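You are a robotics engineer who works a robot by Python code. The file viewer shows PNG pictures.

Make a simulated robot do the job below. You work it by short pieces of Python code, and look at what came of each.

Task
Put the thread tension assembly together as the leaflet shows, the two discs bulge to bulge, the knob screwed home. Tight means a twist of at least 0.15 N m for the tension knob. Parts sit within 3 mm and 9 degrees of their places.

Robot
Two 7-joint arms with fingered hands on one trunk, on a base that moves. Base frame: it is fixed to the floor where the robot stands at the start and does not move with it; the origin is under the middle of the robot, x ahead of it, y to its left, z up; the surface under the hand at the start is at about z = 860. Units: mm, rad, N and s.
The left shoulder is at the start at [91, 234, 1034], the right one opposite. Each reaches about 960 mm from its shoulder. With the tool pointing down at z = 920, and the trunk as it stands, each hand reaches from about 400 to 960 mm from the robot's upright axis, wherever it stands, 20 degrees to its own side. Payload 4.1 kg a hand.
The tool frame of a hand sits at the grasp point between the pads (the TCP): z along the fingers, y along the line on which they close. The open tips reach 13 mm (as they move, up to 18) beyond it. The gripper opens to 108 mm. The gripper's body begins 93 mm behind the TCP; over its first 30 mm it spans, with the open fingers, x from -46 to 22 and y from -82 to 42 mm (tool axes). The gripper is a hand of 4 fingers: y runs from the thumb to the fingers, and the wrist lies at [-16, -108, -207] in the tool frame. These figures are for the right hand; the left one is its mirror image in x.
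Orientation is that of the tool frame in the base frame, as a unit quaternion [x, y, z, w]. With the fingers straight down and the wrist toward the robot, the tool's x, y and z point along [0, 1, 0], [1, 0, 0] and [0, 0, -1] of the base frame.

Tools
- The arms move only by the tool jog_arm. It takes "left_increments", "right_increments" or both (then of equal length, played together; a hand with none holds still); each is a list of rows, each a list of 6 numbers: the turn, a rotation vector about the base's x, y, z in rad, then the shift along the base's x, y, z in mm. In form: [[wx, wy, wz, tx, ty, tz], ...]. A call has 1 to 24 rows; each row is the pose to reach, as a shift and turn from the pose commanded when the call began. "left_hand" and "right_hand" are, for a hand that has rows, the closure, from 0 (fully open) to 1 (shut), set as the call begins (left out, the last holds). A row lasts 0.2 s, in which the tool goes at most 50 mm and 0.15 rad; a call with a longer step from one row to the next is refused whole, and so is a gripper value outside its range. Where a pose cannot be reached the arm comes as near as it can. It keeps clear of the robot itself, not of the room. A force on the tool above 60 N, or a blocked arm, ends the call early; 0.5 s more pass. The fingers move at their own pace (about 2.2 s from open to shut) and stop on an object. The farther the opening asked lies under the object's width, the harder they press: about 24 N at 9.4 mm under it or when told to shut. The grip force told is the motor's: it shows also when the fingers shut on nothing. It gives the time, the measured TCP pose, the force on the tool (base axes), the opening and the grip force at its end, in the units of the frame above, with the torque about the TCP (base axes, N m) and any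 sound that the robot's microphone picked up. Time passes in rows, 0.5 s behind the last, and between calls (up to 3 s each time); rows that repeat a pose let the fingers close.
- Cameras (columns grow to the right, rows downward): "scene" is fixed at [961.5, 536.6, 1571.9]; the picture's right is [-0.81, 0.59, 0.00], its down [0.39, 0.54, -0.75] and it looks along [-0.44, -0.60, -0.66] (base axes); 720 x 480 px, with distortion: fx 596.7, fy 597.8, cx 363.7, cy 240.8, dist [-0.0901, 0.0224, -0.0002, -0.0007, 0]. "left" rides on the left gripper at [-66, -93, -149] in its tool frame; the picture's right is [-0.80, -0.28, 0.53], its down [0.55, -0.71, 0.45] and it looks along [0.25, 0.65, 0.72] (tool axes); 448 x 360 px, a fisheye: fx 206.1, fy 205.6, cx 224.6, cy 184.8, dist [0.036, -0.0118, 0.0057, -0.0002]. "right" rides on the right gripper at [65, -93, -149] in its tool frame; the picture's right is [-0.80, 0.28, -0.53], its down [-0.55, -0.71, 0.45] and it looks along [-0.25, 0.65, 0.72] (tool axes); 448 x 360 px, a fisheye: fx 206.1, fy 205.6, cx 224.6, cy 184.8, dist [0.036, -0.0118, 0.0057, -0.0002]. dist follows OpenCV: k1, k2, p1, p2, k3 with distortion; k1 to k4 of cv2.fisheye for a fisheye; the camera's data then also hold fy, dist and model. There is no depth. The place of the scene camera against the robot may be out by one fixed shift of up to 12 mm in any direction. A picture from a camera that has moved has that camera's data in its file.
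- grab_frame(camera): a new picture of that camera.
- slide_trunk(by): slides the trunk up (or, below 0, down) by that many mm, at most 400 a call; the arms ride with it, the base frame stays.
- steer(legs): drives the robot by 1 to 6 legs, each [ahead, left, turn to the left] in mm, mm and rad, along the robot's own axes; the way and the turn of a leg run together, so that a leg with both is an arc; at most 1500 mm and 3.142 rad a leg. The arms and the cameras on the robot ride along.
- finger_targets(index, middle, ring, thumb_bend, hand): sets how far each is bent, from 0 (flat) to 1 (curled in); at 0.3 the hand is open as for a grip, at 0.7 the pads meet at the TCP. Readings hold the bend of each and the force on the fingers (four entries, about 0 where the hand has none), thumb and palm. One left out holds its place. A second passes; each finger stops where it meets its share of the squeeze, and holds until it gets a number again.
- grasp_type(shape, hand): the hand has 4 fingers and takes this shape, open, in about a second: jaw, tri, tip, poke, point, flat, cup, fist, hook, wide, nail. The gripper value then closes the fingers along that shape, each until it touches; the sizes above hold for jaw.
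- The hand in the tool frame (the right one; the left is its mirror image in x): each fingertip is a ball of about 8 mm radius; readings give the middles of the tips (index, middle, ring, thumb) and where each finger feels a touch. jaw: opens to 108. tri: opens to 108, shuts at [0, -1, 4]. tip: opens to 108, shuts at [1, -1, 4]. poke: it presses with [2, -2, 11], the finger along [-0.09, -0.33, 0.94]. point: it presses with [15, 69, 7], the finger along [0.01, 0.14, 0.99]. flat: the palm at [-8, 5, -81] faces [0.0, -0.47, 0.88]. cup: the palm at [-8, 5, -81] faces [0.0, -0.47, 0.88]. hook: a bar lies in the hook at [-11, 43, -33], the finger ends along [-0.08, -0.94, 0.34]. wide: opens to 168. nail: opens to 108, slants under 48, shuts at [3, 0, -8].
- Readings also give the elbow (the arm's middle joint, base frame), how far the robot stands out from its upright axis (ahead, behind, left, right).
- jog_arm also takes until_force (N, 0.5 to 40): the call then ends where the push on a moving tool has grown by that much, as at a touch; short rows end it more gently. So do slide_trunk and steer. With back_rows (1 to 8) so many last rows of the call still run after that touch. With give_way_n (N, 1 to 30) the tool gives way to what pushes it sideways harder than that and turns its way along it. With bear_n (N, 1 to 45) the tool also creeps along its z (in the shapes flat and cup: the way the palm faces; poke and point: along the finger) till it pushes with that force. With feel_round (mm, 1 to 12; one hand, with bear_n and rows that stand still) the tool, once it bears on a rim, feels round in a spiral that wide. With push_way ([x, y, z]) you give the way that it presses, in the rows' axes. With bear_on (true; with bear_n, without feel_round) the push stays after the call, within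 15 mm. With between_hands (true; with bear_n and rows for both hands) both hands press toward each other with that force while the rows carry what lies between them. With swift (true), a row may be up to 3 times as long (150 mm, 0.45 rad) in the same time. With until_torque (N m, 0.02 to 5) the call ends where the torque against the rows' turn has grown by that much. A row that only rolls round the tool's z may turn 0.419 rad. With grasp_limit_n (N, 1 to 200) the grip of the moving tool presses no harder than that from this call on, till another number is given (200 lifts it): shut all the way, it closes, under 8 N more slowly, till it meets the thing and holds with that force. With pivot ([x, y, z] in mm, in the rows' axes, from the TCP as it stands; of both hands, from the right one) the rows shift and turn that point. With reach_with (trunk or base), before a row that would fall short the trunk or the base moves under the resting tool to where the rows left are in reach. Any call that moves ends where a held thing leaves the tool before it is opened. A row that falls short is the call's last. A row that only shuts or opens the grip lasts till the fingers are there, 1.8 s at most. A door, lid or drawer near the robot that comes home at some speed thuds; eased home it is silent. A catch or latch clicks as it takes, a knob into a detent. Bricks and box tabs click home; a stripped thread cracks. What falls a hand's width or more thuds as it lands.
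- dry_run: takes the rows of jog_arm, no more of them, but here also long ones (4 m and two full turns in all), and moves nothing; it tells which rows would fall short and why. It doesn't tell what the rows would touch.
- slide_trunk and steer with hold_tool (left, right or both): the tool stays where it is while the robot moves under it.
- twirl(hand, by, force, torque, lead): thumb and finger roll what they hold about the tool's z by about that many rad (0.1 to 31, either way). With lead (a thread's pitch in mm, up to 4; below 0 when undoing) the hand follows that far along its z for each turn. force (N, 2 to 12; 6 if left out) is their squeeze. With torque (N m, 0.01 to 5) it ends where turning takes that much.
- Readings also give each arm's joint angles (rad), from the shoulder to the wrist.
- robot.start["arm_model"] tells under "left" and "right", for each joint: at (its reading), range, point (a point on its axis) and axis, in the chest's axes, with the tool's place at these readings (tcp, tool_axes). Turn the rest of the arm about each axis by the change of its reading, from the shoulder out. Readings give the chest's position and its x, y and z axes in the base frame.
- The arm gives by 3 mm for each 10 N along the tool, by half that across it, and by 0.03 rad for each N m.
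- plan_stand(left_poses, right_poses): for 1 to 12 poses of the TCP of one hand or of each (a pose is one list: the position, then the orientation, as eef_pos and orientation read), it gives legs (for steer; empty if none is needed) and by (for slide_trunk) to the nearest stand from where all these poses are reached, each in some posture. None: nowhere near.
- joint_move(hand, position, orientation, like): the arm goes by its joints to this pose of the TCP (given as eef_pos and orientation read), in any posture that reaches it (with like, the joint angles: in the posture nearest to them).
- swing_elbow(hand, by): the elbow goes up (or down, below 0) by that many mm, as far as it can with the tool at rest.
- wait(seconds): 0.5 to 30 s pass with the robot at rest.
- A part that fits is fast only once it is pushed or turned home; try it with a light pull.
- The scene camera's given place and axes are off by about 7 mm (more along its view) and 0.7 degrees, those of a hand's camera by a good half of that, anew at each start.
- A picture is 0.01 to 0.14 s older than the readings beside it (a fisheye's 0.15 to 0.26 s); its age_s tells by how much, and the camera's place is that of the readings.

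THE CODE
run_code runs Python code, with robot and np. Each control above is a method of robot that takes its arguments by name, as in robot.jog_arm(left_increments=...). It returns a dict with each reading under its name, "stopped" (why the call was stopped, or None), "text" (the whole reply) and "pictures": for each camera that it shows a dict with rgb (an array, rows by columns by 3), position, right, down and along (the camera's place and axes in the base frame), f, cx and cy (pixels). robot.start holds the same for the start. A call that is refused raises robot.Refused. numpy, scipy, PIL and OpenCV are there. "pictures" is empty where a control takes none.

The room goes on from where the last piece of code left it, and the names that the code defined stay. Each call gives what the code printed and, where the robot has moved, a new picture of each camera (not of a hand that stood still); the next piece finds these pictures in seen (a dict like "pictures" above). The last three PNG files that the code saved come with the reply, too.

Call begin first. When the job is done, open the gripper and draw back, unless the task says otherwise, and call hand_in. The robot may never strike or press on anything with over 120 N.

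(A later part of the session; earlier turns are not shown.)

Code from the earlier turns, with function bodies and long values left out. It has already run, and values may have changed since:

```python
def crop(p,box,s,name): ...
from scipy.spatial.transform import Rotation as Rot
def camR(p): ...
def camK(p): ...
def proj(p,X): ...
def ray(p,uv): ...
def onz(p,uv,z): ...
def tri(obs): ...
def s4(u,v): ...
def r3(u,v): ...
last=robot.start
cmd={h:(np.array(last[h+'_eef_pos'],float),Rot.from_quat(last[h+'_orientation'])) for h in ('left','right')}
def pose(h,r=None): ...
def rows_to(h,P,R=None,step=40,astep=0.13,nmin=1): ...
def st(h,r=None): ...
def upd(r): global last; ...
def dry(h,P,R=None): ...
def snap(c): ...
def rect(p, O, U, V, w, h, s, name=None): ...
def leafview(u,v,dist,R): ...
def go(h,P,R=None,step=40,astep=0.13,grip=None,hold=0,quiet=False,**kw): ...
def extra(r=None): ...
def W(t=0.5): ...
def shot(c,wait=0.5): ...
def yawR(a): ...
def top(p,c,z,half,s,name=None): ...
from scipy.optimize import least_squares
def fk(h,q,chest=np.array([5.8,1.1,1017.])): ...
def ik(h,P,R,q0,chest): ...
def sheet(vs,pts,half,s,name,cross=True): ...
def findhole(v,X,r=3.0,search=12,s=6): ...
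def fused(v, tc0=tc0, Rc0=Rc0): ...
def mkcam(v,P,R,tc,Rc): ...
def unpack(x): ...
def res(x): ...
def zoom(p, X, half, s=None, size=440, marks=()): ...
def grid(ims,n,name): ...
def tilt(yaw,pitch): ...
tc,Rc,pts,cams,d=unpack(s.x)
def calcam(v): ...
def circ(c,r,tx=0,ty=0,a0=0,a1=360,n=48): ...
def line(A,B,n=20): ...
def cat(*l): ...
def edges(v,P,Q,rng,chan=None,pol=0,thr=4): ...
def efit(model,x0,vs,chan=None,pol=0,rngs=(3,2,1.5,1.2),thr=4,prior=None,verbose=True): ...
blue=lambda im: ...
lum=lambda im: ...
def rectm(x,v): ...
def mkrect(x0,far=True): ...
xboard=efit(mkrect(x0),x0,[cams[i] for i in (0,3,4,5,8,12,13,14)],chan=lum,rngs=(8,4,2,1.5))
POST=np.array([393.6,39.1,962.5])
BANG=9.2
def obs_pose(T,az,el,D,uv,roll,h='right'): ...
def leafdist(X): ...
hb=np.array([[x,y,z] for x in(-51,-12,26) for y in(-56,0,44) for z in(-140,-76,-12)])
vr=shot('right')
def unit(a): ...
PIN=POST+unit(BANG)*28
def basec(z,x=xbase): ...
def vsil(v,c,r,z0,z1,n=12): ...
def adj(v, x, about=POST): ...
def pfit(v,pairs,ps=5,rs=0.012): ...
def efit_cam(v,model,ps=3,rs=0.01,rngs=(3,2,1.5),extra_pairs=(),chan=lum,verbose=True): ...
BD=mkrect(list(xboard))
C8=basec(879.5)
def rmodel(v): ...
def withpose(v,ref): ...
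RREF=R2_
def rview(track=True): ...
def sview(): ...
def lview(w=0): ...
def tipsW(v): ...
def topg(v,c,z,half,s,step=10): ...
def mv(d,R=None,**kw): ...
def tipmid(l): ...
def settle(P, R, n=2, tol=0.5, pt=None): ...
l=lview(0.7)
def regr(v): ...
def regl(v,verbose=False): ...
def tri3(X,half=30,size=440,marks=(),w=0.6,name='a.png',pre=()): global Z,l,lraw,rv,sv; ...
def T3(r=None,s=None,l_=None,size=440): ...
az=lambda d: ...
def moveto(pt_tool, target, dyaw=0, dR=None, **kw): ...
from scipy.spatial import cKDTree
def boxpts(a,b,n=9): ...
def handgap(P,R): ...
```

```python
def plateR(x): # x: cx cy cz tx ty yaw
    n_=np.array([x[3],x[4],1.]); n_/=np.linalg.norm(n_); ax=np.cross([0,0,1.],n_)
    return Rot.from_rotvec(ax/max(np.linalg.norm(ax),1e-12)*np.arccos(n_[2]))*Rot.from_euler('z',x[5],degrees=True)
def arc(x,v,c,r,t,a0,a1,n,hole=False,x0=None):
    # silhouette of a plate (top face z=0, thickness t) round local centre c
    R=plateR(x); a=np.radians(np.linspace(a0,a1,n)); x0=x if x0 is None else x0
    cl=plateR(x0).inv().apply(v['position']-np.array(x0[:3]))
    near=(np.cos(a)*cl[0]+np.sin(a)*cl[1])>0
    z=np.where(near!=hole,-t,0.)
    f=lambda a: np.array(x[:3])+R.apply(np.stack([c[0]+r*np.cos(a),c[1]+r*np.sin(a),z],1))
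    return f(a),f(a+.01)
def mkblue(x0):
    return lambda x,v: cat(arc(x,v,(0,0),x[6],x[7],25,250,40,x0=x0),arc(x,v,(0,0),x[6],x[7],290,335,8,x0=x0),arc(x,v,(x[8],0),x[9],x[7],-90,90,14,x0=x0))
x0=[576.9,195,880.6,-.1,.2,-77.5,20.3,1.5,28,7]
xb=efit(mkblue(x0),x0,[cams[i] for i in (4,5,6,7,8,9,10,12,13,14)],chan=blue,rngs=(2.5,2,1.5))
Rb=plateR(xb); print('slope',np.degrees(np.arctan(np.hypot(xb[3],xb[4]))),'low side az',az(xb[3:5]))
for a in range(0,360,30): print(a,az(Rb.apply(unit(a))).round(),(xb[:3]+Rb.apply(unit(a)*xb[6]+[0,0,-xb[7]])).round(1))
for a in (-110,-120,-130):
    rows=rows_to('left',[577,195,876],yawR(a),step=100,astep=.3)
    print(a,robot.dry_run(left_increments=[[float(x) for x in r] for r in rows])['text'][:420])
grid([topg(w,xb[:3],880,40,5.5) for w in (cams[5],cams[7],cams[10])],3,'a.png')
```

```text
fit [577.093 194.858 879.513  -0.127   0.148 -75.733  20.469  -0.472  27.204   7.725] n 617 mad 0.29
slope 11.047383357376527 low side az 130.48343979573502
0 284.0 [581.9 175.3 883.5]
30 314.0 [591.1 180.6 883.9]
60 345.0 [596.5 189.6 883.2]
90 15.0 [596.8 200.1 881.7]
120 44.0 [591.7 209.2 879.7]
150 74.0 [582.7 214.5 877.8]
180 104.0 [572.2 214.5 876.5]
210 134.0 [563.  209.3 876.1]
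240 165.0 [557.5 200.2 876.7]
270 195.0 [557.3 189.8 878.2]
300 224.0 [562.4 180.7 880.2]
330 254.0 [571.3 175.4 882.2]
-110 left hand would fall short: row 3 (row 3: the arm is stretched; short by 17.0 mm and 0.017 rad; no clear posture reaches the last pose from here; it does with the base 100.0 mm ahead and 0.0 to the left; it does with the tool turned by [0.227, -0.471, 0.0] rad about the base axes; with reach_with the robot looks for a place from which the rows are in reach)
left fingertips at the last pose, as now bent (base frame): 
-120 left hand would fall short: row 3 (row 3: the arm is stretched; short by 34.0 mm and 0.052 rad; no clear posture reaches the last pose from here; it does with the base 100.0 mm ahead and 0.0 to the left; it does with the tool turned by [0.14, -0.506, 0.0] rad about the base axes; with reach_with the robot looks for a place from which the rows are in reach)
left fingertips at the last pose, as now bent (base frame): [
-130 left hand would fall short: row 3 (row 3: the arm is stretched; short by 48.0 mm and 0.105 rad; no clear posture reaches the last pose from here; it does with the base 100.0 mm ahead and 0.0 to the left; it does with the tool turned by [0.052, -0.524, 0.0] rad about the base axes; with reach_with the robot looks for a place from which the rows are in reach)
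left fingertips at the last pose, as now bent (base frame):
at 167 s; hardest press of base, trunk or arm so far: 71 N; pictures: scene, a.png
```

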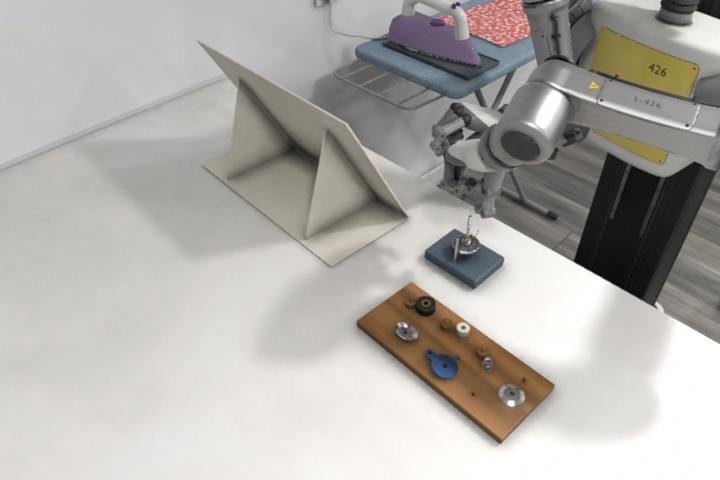

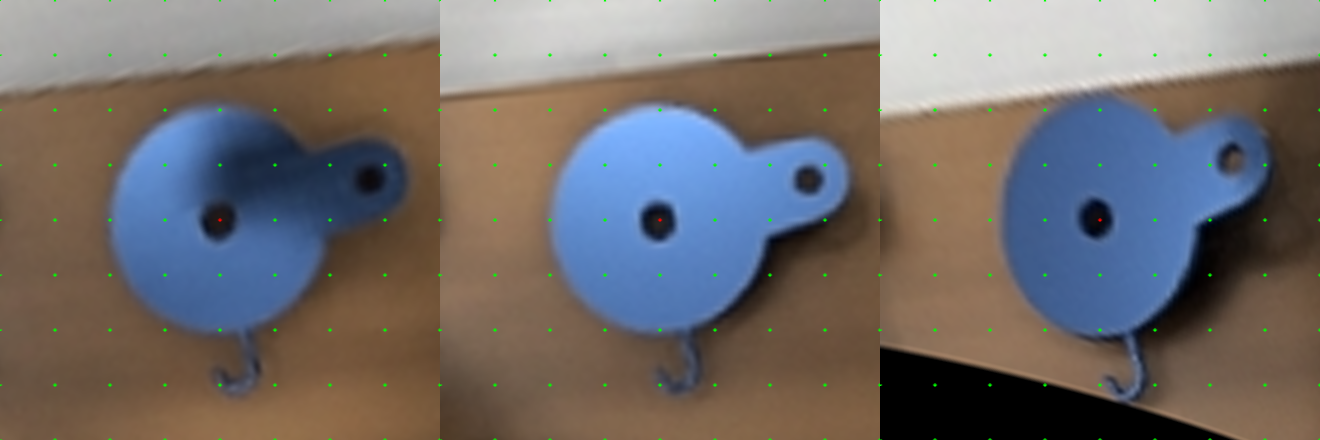

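```python
RWATCH=(cmd['right'][0].copy(),cmd['right'][1]); print(RWATCH[0])
go('left',[500,200,1000],yawR(-100),grip=0.565)
go('right',RWATCH[0]+[0,-10,110],step=25,hold=1); print(last['right_joint angles'],last['right_elbow'])
pr,Rr_=pose('right'); print('leaf gap after drive',leafdist(pr+[75,0,0]+Rr_.apply(hb)).min())
def drive(a):
    r=upd(robot.steer(legs=[[a,0,0]])); W(0.5); print(r['stopped'],last['robot x, y, heading'],last['chest position'])
    for h in cmd: cmd[h]=pose(h); st(h)
drive(75)
```

```text
[ 358.096 -100.343  983.574]
left t 168.3 p [ 499.2  199.8 1000.3] rv [   0.1    0.3 -100.1] F [0.2, -0.4, 0.5] T [0.0, -0.02, 0.0] open 47.0 gf 0.0 ff [0.1, 0.1, 0.1, 0.1, 0.0, 0.0] stop None
right t 170.0 p [ 355.7 -110.8 1092.6] rv [ -7.5 -52.7 -16.1] F [0.3, -0.5, -0.2] T [0.02, 0.02, -0.04] open 0.0 gf 0.2 ff [0.0, 0.0, 0.1, 0.1, 0.0, 0.0] stop None
[2.627, 0.504, -2.199, 2.313, -2.18, 1.613, -0.511] [83.1, -182.0, 1437.5]
leaf gap after drive 76.25784641785434
None [-126.7, 1.0, -0.0] [-122.1, 2.2, 1076.7]
left t 172.1 p [575.2 202.3 997.7] rv [  -0.2    0.2 -100. ] F [-0.2, 0.4, -0.4] T [0.02, 0.02, 0.02] open 47.0 gf 0.0 ff [0.1, 0.1, 0.1, 0.0, 0.0, 0.1] stop None
right t 172.1 p [ 432.  -111.1 1092.7] rv [ -7.5 -52.9 -16. ] F [-0.8, 0.0, -0.2] T [-0.01, 0.02, -0.03] open 0.0 gf 0.2 ff [0.0, 0.1, 0.1, 0.0, 0.0, 0.0] stop None
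at 172 s; hardest press of base, trunk or arm so far: 71 N; pictures: scene, right, left
```

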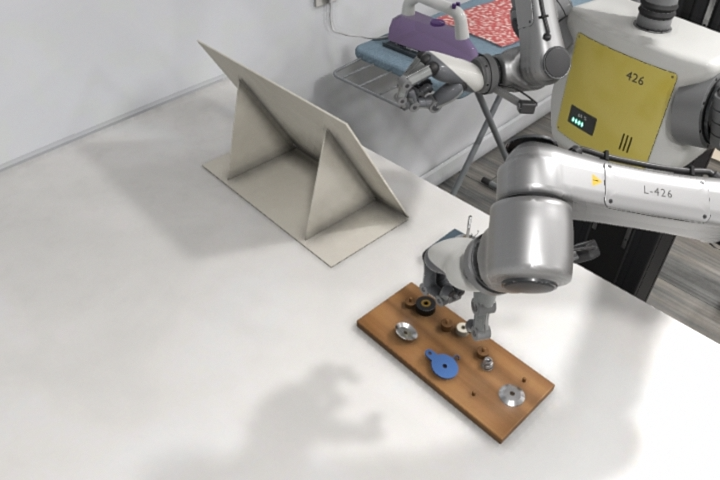

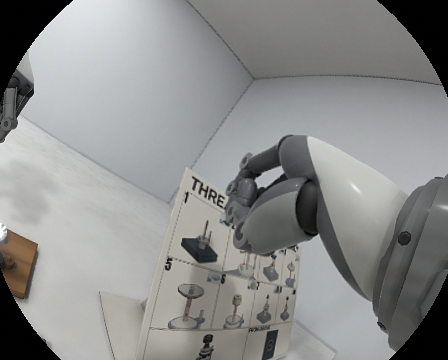

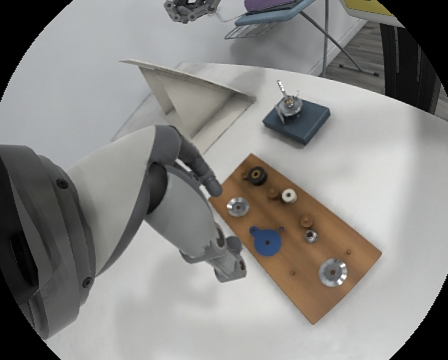

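```python
def tiltR(tx,ty):
    n_=np.array([tx,ty,1.]); n_/=np.linalg.norm(n_); ax=np.cross([0,0,1.],n_)
    return Rot.from_rotvec(ax/max(np.linalg.norm(ax),1e-12)*np.arccos(n_[2]))
RG=tiltR(-0.127,0.148)*yawR(-133); BC=np.array([576.9,195.0,880.3]); nB=RG.apply([0,0,-1.])
dry('left',BC-nB*4,RG)
go('left',BC+nB*40,RG,step=25,hold=2); print(last['left_joint angles'],last['left_elbow'])
def look2(X,half=40,size=500,marks=(),w=0.6,name='a.png',pre=()):
    global l,sv,lraw,Z2
    lraw=lview(w); prs=[]
    l=efit_cam(lraw,lambda w:BD(xboard,w),ps=0.8,rs=0.002,rngs=(3,2,1.5),verbose=False); sv=sview()
    l['Rt']=Rot.from_matrix(camR(l))*Rc.inv(); l['P']=l['position']-l['Rt'].apply(tc)
    print('tool',l['P'],'raw',lraw['P'],'tips',l['tips'][[0,3]].tolist(),'\n',tipsW(l),'open',last['left_opening'],'F',last['left_force'],last['left_finger forces'])
    Z2=[zoom(v,X,half,size=size,marks=list(marks)+list(tipsW(l))) for v in (l,sv)]
    grid(list(pre)+[z[0] for z in Z2],2,name)
look2(BC,marks=[BC]); print(findhole(l,pts['blue'],search=5)[0]-pts['blue'],findhole(l,pts['white'],search=5)[0]-pts['white'])
```

```text
every row is in reach
left fingertips at the last pose, as now bent (base frame): [[554.0, 171.0, 886.0], [578.0, 197.0, 929.0], [593.0, 189.0, 941.0], [598.0, 216.0, 886.0]]
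left t 173.8 p [571.4 200.6 920.4] rv [   4.   -13.5 -132.8] F [-0.3, 1.2, 0.7] T [-0.01, -0.02, 0.01] open 47.0 gf 0.0 ff [0.0, 0.0, 0.0, 0.1, 0.1, 0.0] stop None
[1.445, 0.855, -1.117, 1.143, 2.251, -1.637, -1.733] [304.6, 414.1, 1121.9]
tool [570.232 199.711 917.693] raw [570.795 200.797 920.213] tips [[-0.1, 30.6, -7.3], [1.6, -31.5, -9.0]] 
 [[548.297 178.562 925.516]
 [591.864 222.876 926.137]] open 47.0 F [-0.3, -0.3, 0.3] [0.0, 0.0, 0.0, 0.0, 0.1, 0.1]
[-0.243  1.932  0.   ] [0.772 2.031 0.   ]
at 174 s; hardest press of base, trunk or arm so far: 71 N; pictures: scene, left, a.png
```

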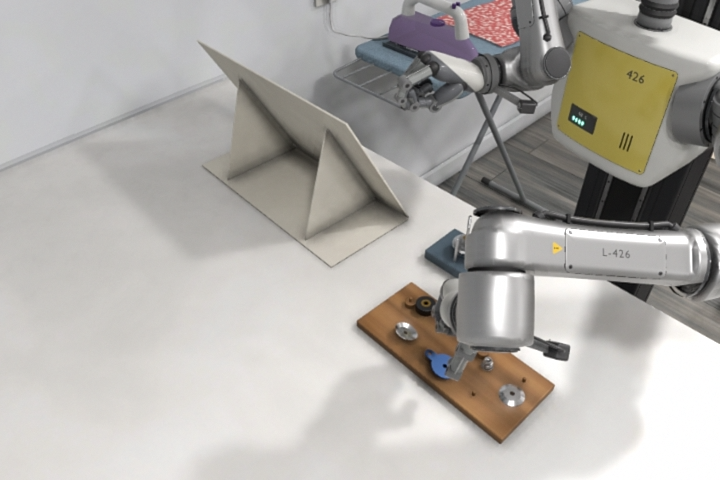

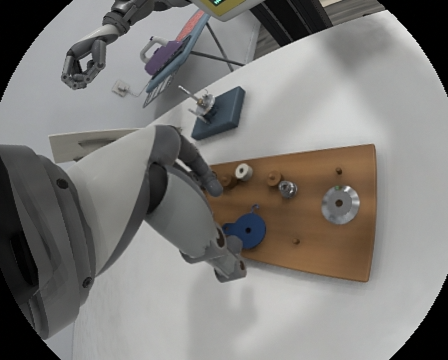

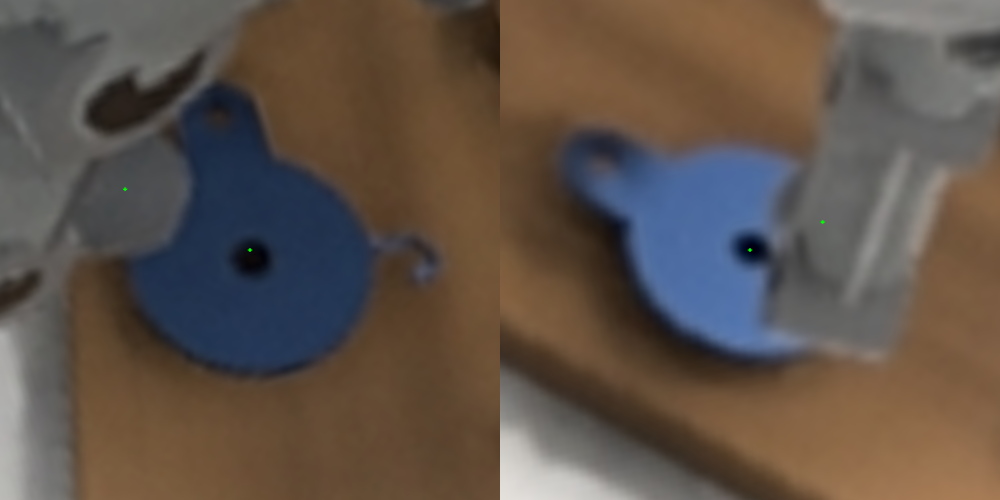

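```python
def look2(X,keys,half=40,size=500,marks=(),w=0.6,name='a.png',pre=()):
    global l,sv,lraw,Z2
    lraw=lview(w); prs=[]
    for k in keys:
        P,c=findhole(lraw,pts[k],search=4); print('  ',k,(P-pts[k]).round(2),round(c,2))
        if c>0.35: prs.append((pts[k],proj(lraw,P)[0]))
    l=lraw
    if prs:
        f=lambda x: np.r_[np.concatenate([(proj(adj(lraw,x),X_)[0]-uv)/0.2 for X_,uv in prs]),x[:3]/0.7,x[3:]/0.0015]
        l=adj(lraw,least_squares(f,np.zeros(6),x_scale='jac',loss='soft_l1').x)
    sv=sview()
    l['Rt']=Rot.from_matrix(camR(l))*Rc.inv(); l['P']=l['position']-l['Rt'].apply(tc)
    print('tool',l['P'],'raw',lraw['P'],'tips',l['tips'][[0,3]].tolist(),'\n',tipsW(l),'open',last['left_opening'],'F',last['left_force'],last['left_finger forces'])
    Z2=[zoom(v,X,half,size=size,marks=list(marks)+list(tipsW(l))) for v in (l,sv)]
    grid(list(pre)+[z[0] for z in Z2],2,name)
look2(BC,['blue','white','discA'],marks=[BC])
moveto([0.2,-0.4,0],BC+nB*8,step=8,hold=1,until_force=4)
look2(BC,['blue','white','discA'],marks=[BC]); print(l['Rt'].inv().apply(BC-l['P']))
```

```text
blue [0.27 1.01 0.  ] 0.81
   white [0.3  0.56 0.  ] 0.75
   discA [0.33 0.62 0.  ] 0.6
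tool [570.526 200.24  920.493] raw [570.799 200.798 920.262] tips [[-0.1, 30.6, -7.3], [1.6, -31.5, -9.0]] 
 [[548.562 179.118 928.309]
 [592.183 223.378 928.944]] open 47.0 F [0.2, 0.8, -0.1] [0.0, 0.1, 0.1, 0.1, 0.0, 0.0]
move [  4.959  -4.235 -32.37 ]
left t 177.0 p [574.4 196.3 888.2] rv [   4.   -13.3 -132.8] F [0.1, -0.3, 1.1] T [0.01, -0.02, 0.01] open 47.0 gf 0.1 ff [0.0, 0.0, 0.1, 0.1, 0.1, 0.1] stop None
   blue [0.15 0.31 0.  ] 0.81
   white [-0.62 -0.51  0.  ] 0.8
   discA [-0.07  0.27  0.  ] 1.09
tool [574.107 195.593 888.213] raw [574.143 195.996 888.564] tips [[-0.1, 30.6, -7.3], [1.6, -31.5, -9.0]] 
 [[552.134 174.481 896.031]
 [595.772 218.725 896.659]] open 47.0 F [-0.6, -0.2, 0.0] [0.0, 0.1, 0.0, 0.0, 0.1, 0.0]
[ 0.903 -1.659  8.197]
at 178 s; hardest press of base, trunk or arm so far: 71 N; pictures: scene, left, a.png
```

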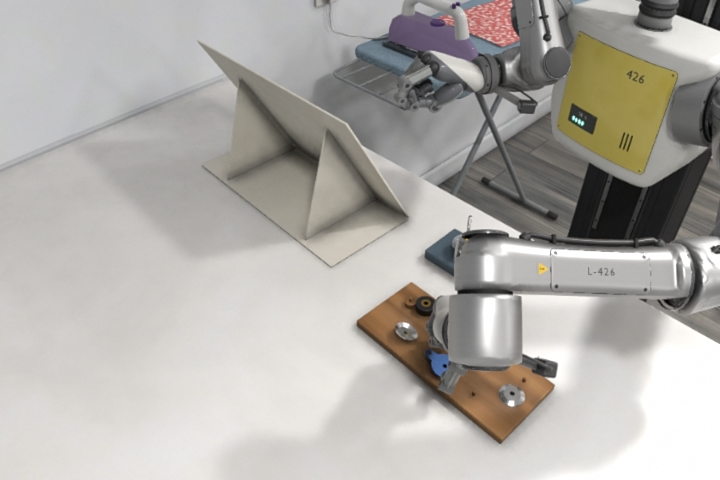

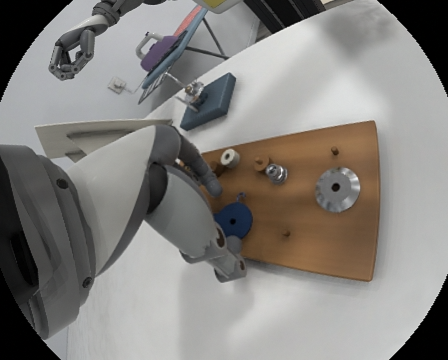

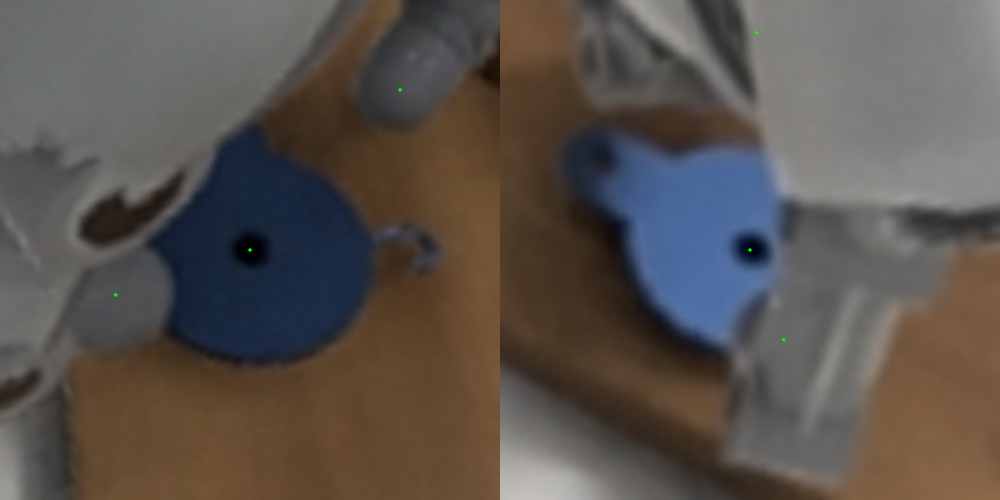

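```python
moveto([0.0,-0.4,0],BC+nB*3,step=3,hold=1,until_force=3)
if not last['stopped']: mv(-nB*10,step=0.6,until_force=1.8)
look2(BC,['blue','white','discA'],marks=[BC]); print(l['Rt'].inv().apply(BC-l['P']))
```

```text
move [ 2.144 -0.448 -4.959]
left t 178.7 p [575.9 194.  883. ] rv [   4.   -13.3 -132.8] F [0.4, 0.6, 0.6] T [0.02, -0.01, 0.01] open 47.0 gf 0.0 ff [0.0, 0.1, 0.0, 0.1, 0.1, 0.1] stop None
left t 182.3 p [578.3 193.  874.7] rv [   4.1  -13.3 -132.6] F [-0.8, 0.5, 1.7] T [0.1, -0.04, 0.03] open 46.6 gf 0.1 ff [0.1, 0.0, 0.0, 0.0, 1.9, 0.0] stop stopped in row 15 (left hand): the force on the tool changed by as much as was asked; the commanded pose now lies on the row's line, as far along as the tool got
   blue [-0.14  0.35  0.  ] 0.71
   white [-0.23 -0.24  0.  ] 0.66
   discA [-0.02 -0.5   0.  ] 0.88
tool [577.703 194.013 875.856] raw [577.525 193.496 875.466] tips [[-0.1, 30.6, -7.3], [1.6, -31.5, -9.0]] 
 [[555.769 172.847 883.639]
 [599.294 217.201 884.337]] open 47.6 F [-0.4, 1.0, 2.3] [0.1, 0.0, 0.0, 0.0, 2.2, 0.1]
[-0.39  -0.077 -4.606]
at 183 s; hardest press of base, trunk or arm so far: 71 N; pictures: scene, left, a.png
```

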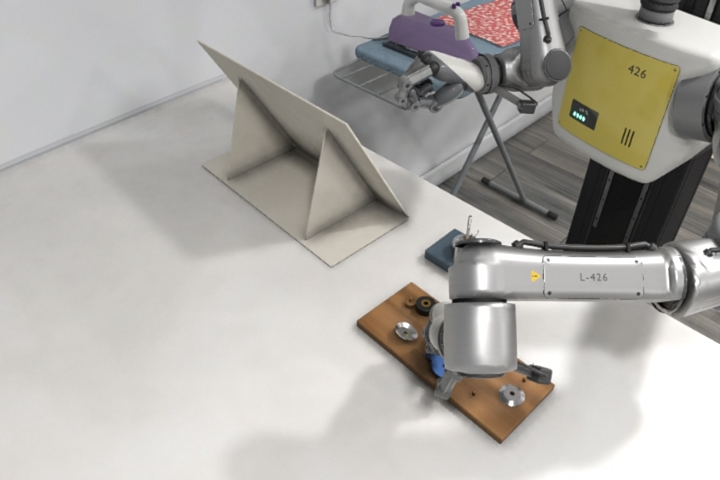

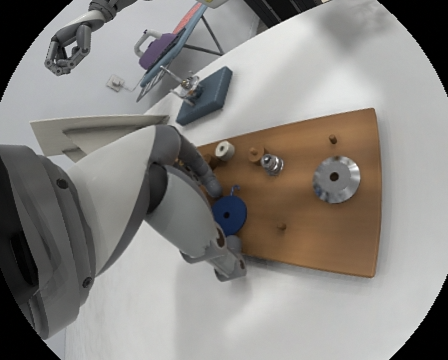

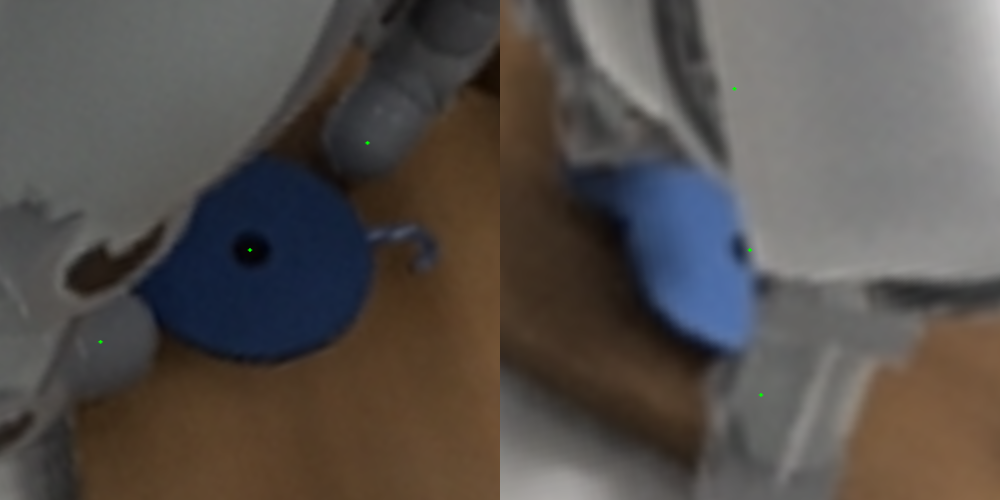

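```python
mv([0,0,0.3],grip=1.0,hold=9,grasp_limit_n=6); 
look2(BC,['white','discA'],marks=[BC]); pre=[z[0] for z in Z2]
mv([0,0,25],step=4)
look2(BC+[0,0,25],['white','discA'],marks=[BC+[0,0,25]],pre=pre)
```

```text
left t 185.8 p [577.8 193.2 875.2] rv [   4.2  -13.2 -132.6] F [0.7, 1.2, 0.6] T [0.02, -0.03, 0.01] open 32.1 gf 6.0 ff [4.6, 0.0, 0.1, 0.1, 5.5, 0.0] stop None
   white [-0.15 -0.04  0.  ] 0.71
   discA [-0.04 -0.34  0.  ] 0.91
tool [577.332 193.961 875.513] raw [577.161 193.575 875.336] tips [[-1.7, 21.3, -8.1], [0.7, -26.8, -8.7]] 
 [[560.525 180.749 883.587]
 [595.095 214.285 883.626]] open 32.1 F [-0.3, 0.5, 1.8] [4.6, 0.0, 0.0, 0.0, 5.5, 0.0]
left t 188.3 p [578.4 192.8 901.6] rv [   3.9  -13.3 -132.6] F [0.0, 0.2, -0.4] T [0.05, -0.02, -0.01] open 31.9 gf 6.2 ff [4.3, 0.0, 0.0, 0.0, 4.5, 0.1] stop None
   white [-0.84 -1.08  0.  ] 0.75
   discA [-0.65 -0.59  0.  ] 0.85
tool [578.195 193.821 899.644] raw [577.686 193.381 900.131] tips [[-1.7, 21.3, -8.1], [0.7, -26.0, -9.9]] 
 [[561.383 180.632 907.743]
 [595.287 213.729 908.918]] open 32.1 F [0.3, -0.1, 0.4] [5.0, 0.0, 0.1, 0.0, 5.4, 0.1]
at 189 s; hardest press of base, trunk or arm so far: 71 N; pictures: scene, left, a.png
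```

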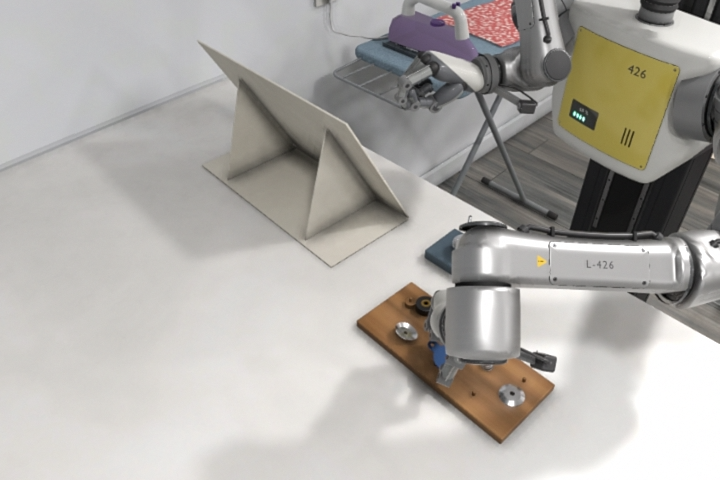

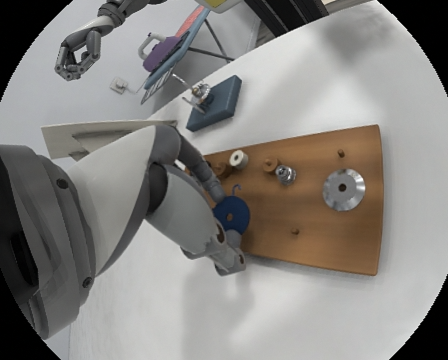

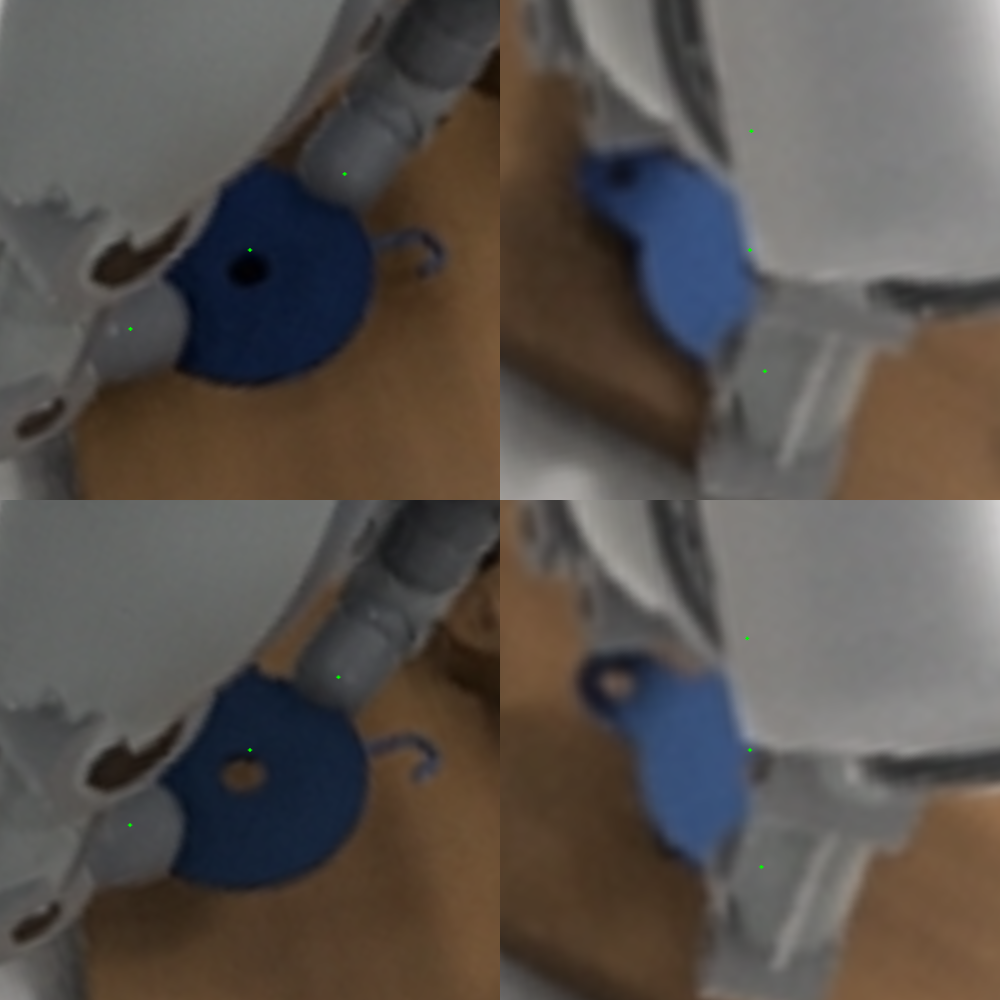

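```python
go('left',[575,195,960],step=12,quiet=True)
go('left',[560,170,1000],yawR(-48),step=15,astep=0.08); print(last['left_joint angles'])
drive(-77)
go('right',RWATCH[0],RWATCH[1],step=20,hold=2); print(last['right_joint angles'],last['right_elbow'])
vr_old=vr
def rereg():
    global RREF,vr
    v=shot('right',0.7)
    # carry the mount correction over, then refine on the scene
    Mo=camR(vr).T@camR(RREF); to=camR(vr).T@(RREF['position']-vr['position'])
    q=dict(v); q['position']=v['position']+camR(v)@to; q['right'],q['down'],q['along']=(camR(v)@Mo).T
    q=efit_cam(q,lambda w:cat(vsil(w,POST,3,940,959,16),line(C8[3]+(C8[0]-C8[3])*.03,C8[3]+(C8[0]-C8[3])*.2,8),line(C8[3]+(C8[0]-C8[3])*.77,C8[3]+(C8[0]-C8[3])*.97,8),line(C8[2],C8[3]),BD(xboard,w)),ps=1,rs=0.003,rngs=(3,2,1.5))
    RREF=q; vr=v
rereg()
go('left',[394,39,985],yawR(-48),step=20,hold=2); print(last['left_joint angles'],handgap([394,39,915],yawR(-48)))
tri3([394,39,978],half=42,marks=[POST])
```

```text
left t 194.8 p [ 561.2  171.3 1002. ] rv [  0.1  -0.3 -48.1] F [0.1, 0.2, -0.9] T [-0.01, -0.01, -0.01] open 32.1 gf 6.5 ff [4.7, 0.0, 0.1, 0.0, 4.8, 0.1] stop None
[1.672, 1.171, -1.459, 1.834, 1.726, -0.846, 0.195]
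None [-205.0, 1.9, 0.003] [-200.3, 1.1, 1090.1]
left t 197.0 p [ 483.6  168.9 1001. ] rv [ -0.1   0.1 -48.2] F [0.6, 0.2, -0.3] T [0.01, 0.01, 0.0] open 32.1 gf 5.4 ff [4.8, 0.1, 0.1, 0.0, 4.8, 0.0] stop None
right t 197.0 p [ 353.2 -110.7 1093.4] rv [ -7.5 -52.7 -16.1] F [0.0, 0.3, -0.8] T [-0.04, 0.02, 0.02] open 0.0 gf 0.0 ff [0.0, 0.1, 0.0, 0.0, 0.1, 0.0] stop None
right t 199.0 p [ 357.9 -101.1  982.7] rv [ -7.5 -52.7 -16.1] F [0.6, -0.1, 0.2] T [-0.01, -0.02, -0.01] open 0.0 gf 0.1 ff [0.0, 0.1, 0.0, 0.0, 0.0, 0.0] stop None
[2.318, 0.25, -2.229, 2.251, -2.25, 1.827, -0.262] [173.6, -115.3, 1342.8]
cam [ 0.096 -0.833 -0.008 -0.    -0.    -0.001] 95 mad 0.2
left t 201.9 p [393.3  39.7 983.4] rv [ -0.1   0.1 -48.2] F [0.1, 0.1, 0.4] T [-0.02, 0.0, 0.0] open 32.1 gf 5.4 ff [4.7, 0.1, 0.1, 0.0, 4.7, 0.1] stop None
[1.716, 1.038, -1.496, 2.138, 1.351, -0.85, 0.784] 66.05659986543023
tool [394.001  39.021 983.576] [ -0.09    0.05  -48.078] raw [393.894  39.882 983.13 ] rcam [0.017 0.056 0.005]
at 202 s; hardest press of base, trunk or arm so far: 71 N; pictures: scene, right, left, a.png
```

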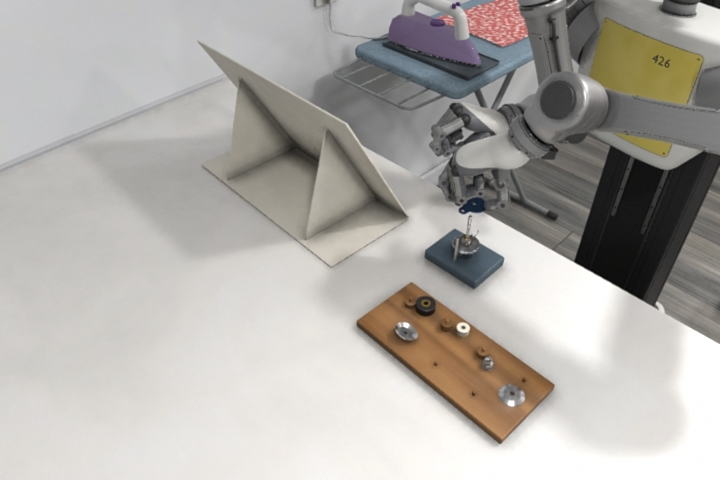

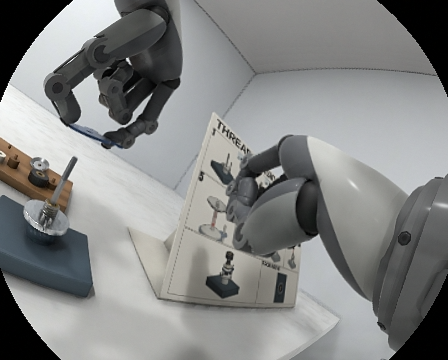

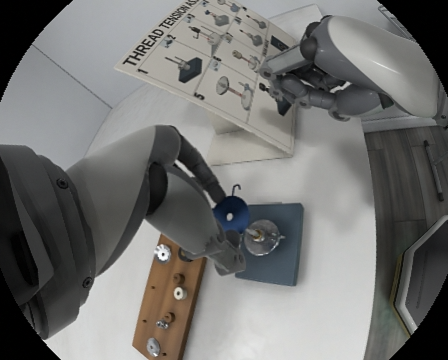

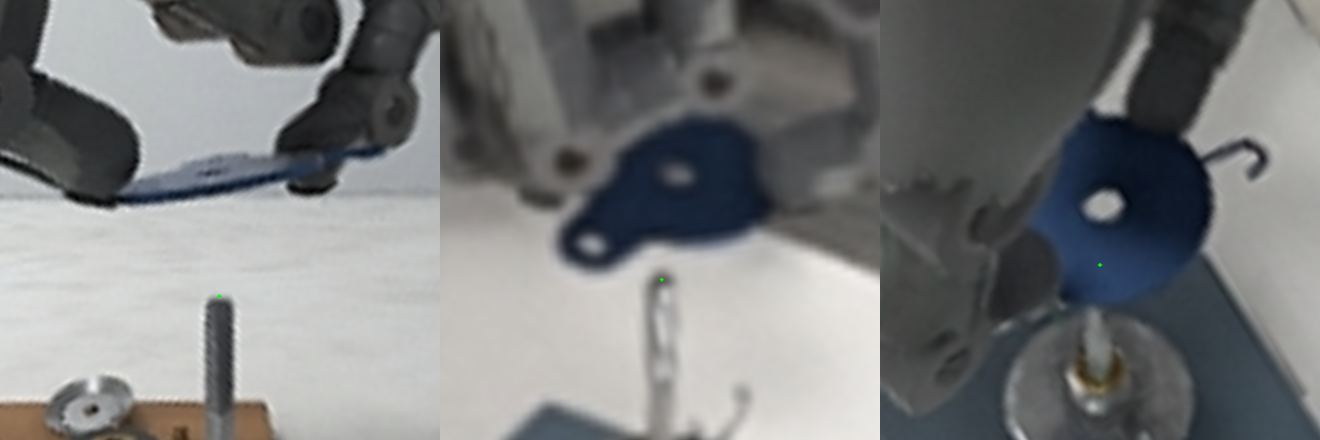

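```python
H=T3(r=(213,169),s=(677,174),l_=(1103,204))
E=T3(r=(210,157),s=(590,244))
K=T3(r=(340,155),l_=(1203,162))
K2=T3(r=(384,150),l_=(1259,145))
n_=np.cross(K-H,E-H); n_/=n_[2]; print('normal',n_,np.linalg.norm(E-H),az(E-H),np.linalg.norm(K-H),az(K-H))
def overlay(v,X,half,curves,size=440):
    im,back=zoom(v,X,half,size=size,marks=curves); return im
def bluepts(x):
    R=plateR(x); a=np.radians(np.arange(0,360,10)); c=np.stack([np.cos(a),np.sin(a),0*a],1)
    return np.array(x[:3])+R.apply(np.vstack([c*20.3,c[::4]*3.3,c[::4]*2.6+[28,0,0],c[::3]*7+[28,0,0]]))
xp=[*H,n_[0],n_[1],az(E-H)]
grid([overlay(v,[394,39,978],42,bluepts(xp)) for v in (rv,sv,l)],3,'a.png')
```

```text
[390.305  39.788 987.621] [[-0.13, 0.24], [-0.15, -0.24], [-0.1, 0.39]]
[418.901  43.728 988.906] [[0.16, -0.01], [0.03, 0.1]]
[393.239  17.818 989.906] [[-1.76, -0.43], [0.2, -1.65]]
[392.711   8.479 991.348] [[-0.23, -0.06], [0.03, -0.2]]
normal [-0.058  0.096  1.   ] 28.894727292770504 7.8444772122739135 22.282426769801347 277.6061739344855
at 202 s; hardest press of base, trunk or arm so far: 71 N; pictures: a.png
```

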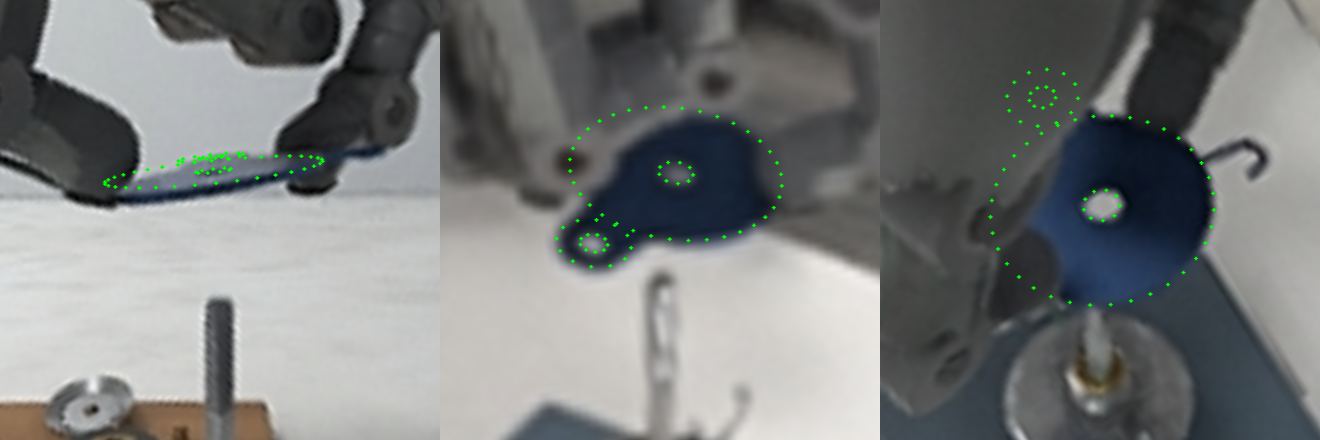

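```python
Ht=l['Rt'].inv().apply(H-l['P']); print(Ht)
D=Rot.from_euler('z',BANG-8.2,degrees=True)*tiltR(-0.07,0.128).inv()
moveto(Ht,POST+[0,0,8],dR=D,step=4,astep=0.04,hold=1)
tri3([394,39,968],half=36,marks=[POST,POST+[0,0,8],PIN*[1,1,0]+[0,0,971.3]]); print(handgap([394,39,915],cmd['left'][1]))
```

```text
[-2.244 -3.041 -4.041]
move [  3.006  -0.094 -16.632]
left t 203.9 p [396.2  39.4 969.1] rv [  5.1   6.8 -46.6] F [-0.8, -0.1, -0.5] T [-0.01, 0.0, 0.01] open 32.1 gf 5.5 ff [4.7, 0.0, 0.0, 0.0, 4.8, 0.1] stop None
tool [396.762  39.068 968.31 ] [  5.1     6.741 -46.641] raw [396.712  39.309 967.952] rcam [-0.133  0.001  0.028]
62.810985999283524
at 205 s; hardest press of base, trunk or arm so far: 71 N; pictures: scene, left, a.png
```

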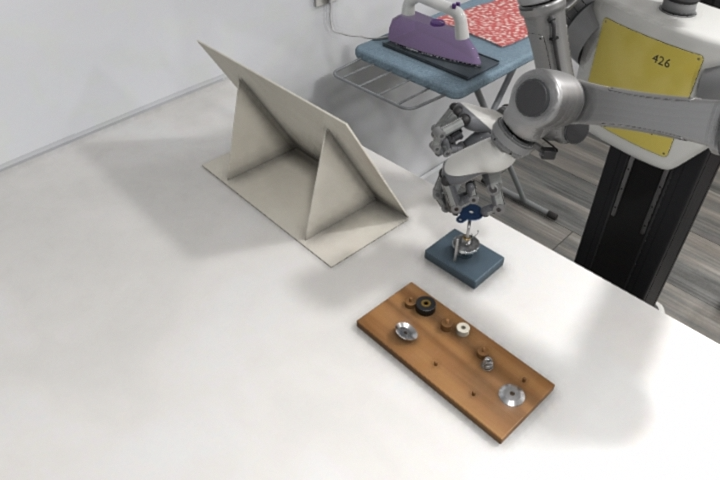

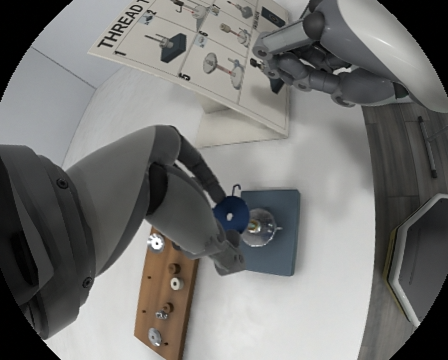

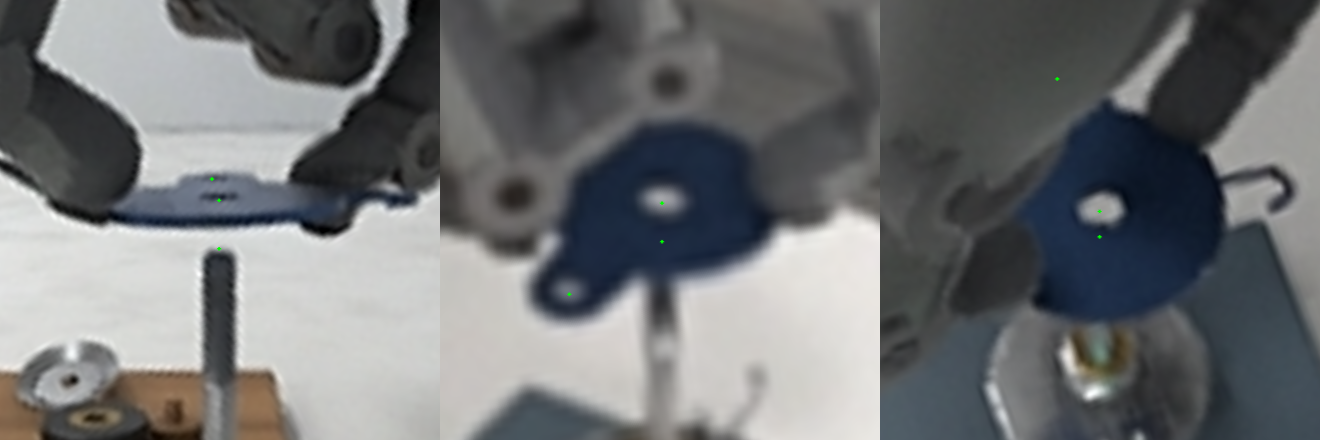

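```python
print('up in tool',l['Rt'].inv().apply([0,0,1.]),'post top at end',Ht+46*l['Rt'].inv().apply([0,0,1.]),l['tips'])
H=T3(r=(219,197),s=(662,199),l_=(1101,209)); E=T3(r=(212,178),s=(567,290)); print(az(E-H))
mv([POST[0]-H[0],POST[1]-H[1],-5],step=2,hold=1,quiet=True)
mv([0,0,-10],step=0.7,until_force=1.8)
tri3([394,39,958],half=36,marks=[POST,PIN]); st('left')
```

```text
up in tool [ 0.034 -0.139 -0.99 ] post top at end [ -0.681  -9.43  -49.568] [[ -0.6  22.1  -7.9]
 [  8.5  -2.5 -64.1]
 [ 26.9  -5.2 -71.6]
 [  0.7 -26.   -9.9]]
[393.481  38.94  971.866] [[0.13, -0.03], [-0.07, 0.02], [0.05, 0.17]]
[421.097  43.252 971.576] [[0.25, -0.02], [0.07, 0.14]]
8.875064288284026
left t 208.9 p [396.6  39.1 954. ] rv [  5.1   6.8 -46.8] F [-0.1, 0.5, 0.3] T [0.03, 0.03, 0.0] open 31.9 gf 5.7 ff [4.6, 0.0, 0.0, 0.0, 5.1, 0.1] stop None
tool [396.837  38.719 953.722] [  5.173   6.76  -46.629] raw [396.852  39.013 954.226] rcam [-0.039  0.245  0.043]
left t 209.5 p [396.7  39.1 954.1] rv [  5.1   6.8 -46.8] F [-0.4, 0.7, -1.0] T [0.04, 0.03, -0.03] open 31.9 gf 6.6 ff [4.6, 0.0, 0.0, 0.0, 5.0, 0.0] stop None
at 210 s; hardest press of base, trunk or arm so far: 71 N; pictures: scene, left, a.png
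```

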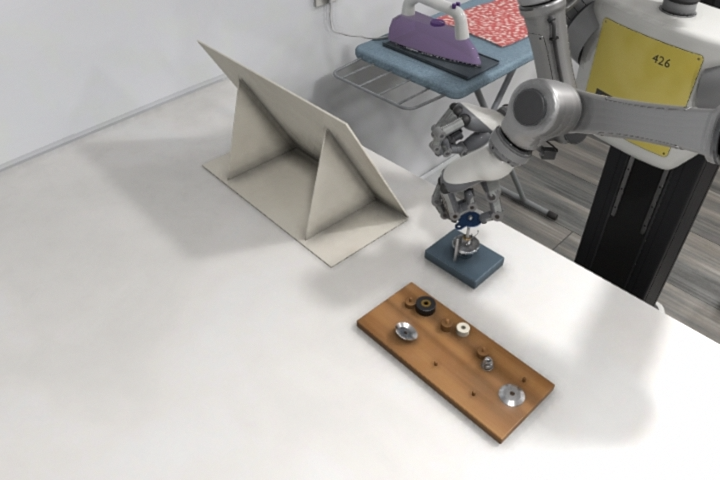

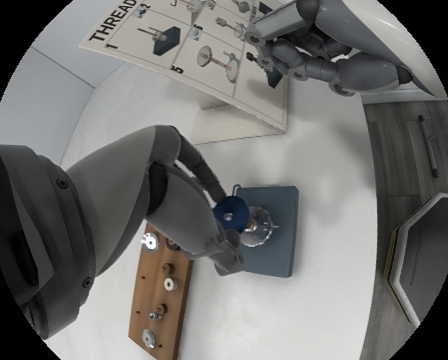

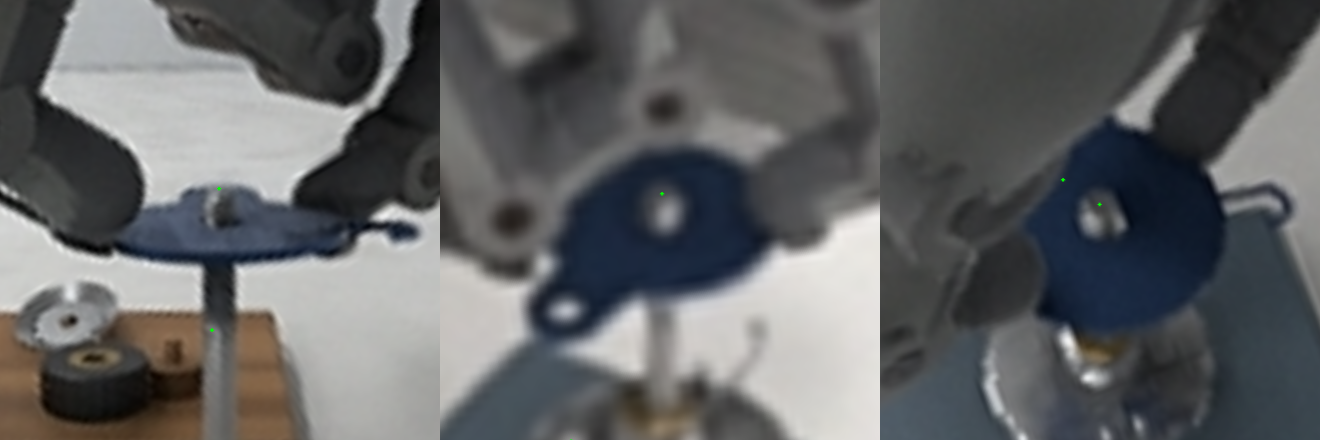

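```python
mv([0,0,-21],step=2,until_force=2.5)
tri3([405,41,932],half=30,marks=[PIN,PIN+[0,0,5.5]]); st('left')
```

```text
left t 212.1 p [396.8  40.  932.1] rv [  5.1   6.8 -46.8] F [0.5, 1.5, 0.0] T [-0.01, -0.02, 0.0] open 31.9 gf 6.2 ff [4.7, 0.0, 0.0, 0.0, 4.9, 0.1] stop None
tool [396.085  38.759 932.715] [  5.171   6.77  -46.722] raw [396.995  39.241 932.092] rcam [-0.263 -0.532  0.265]
left t 212.7 p [396.8  40.  932.1] rv [  5.1   6.8 -46.8] F [1.0, 1.6, -0.6] T [-0.02, 0.0, 0.01] open 31.9 gf 6.4 ff [5.0, 0.1, 0.0, 0.0, 4.9, 0.0] stop None
at 213 s; hardest press of base, trunk or arm so far: 71 N; pictures: scene, left, a.png
```

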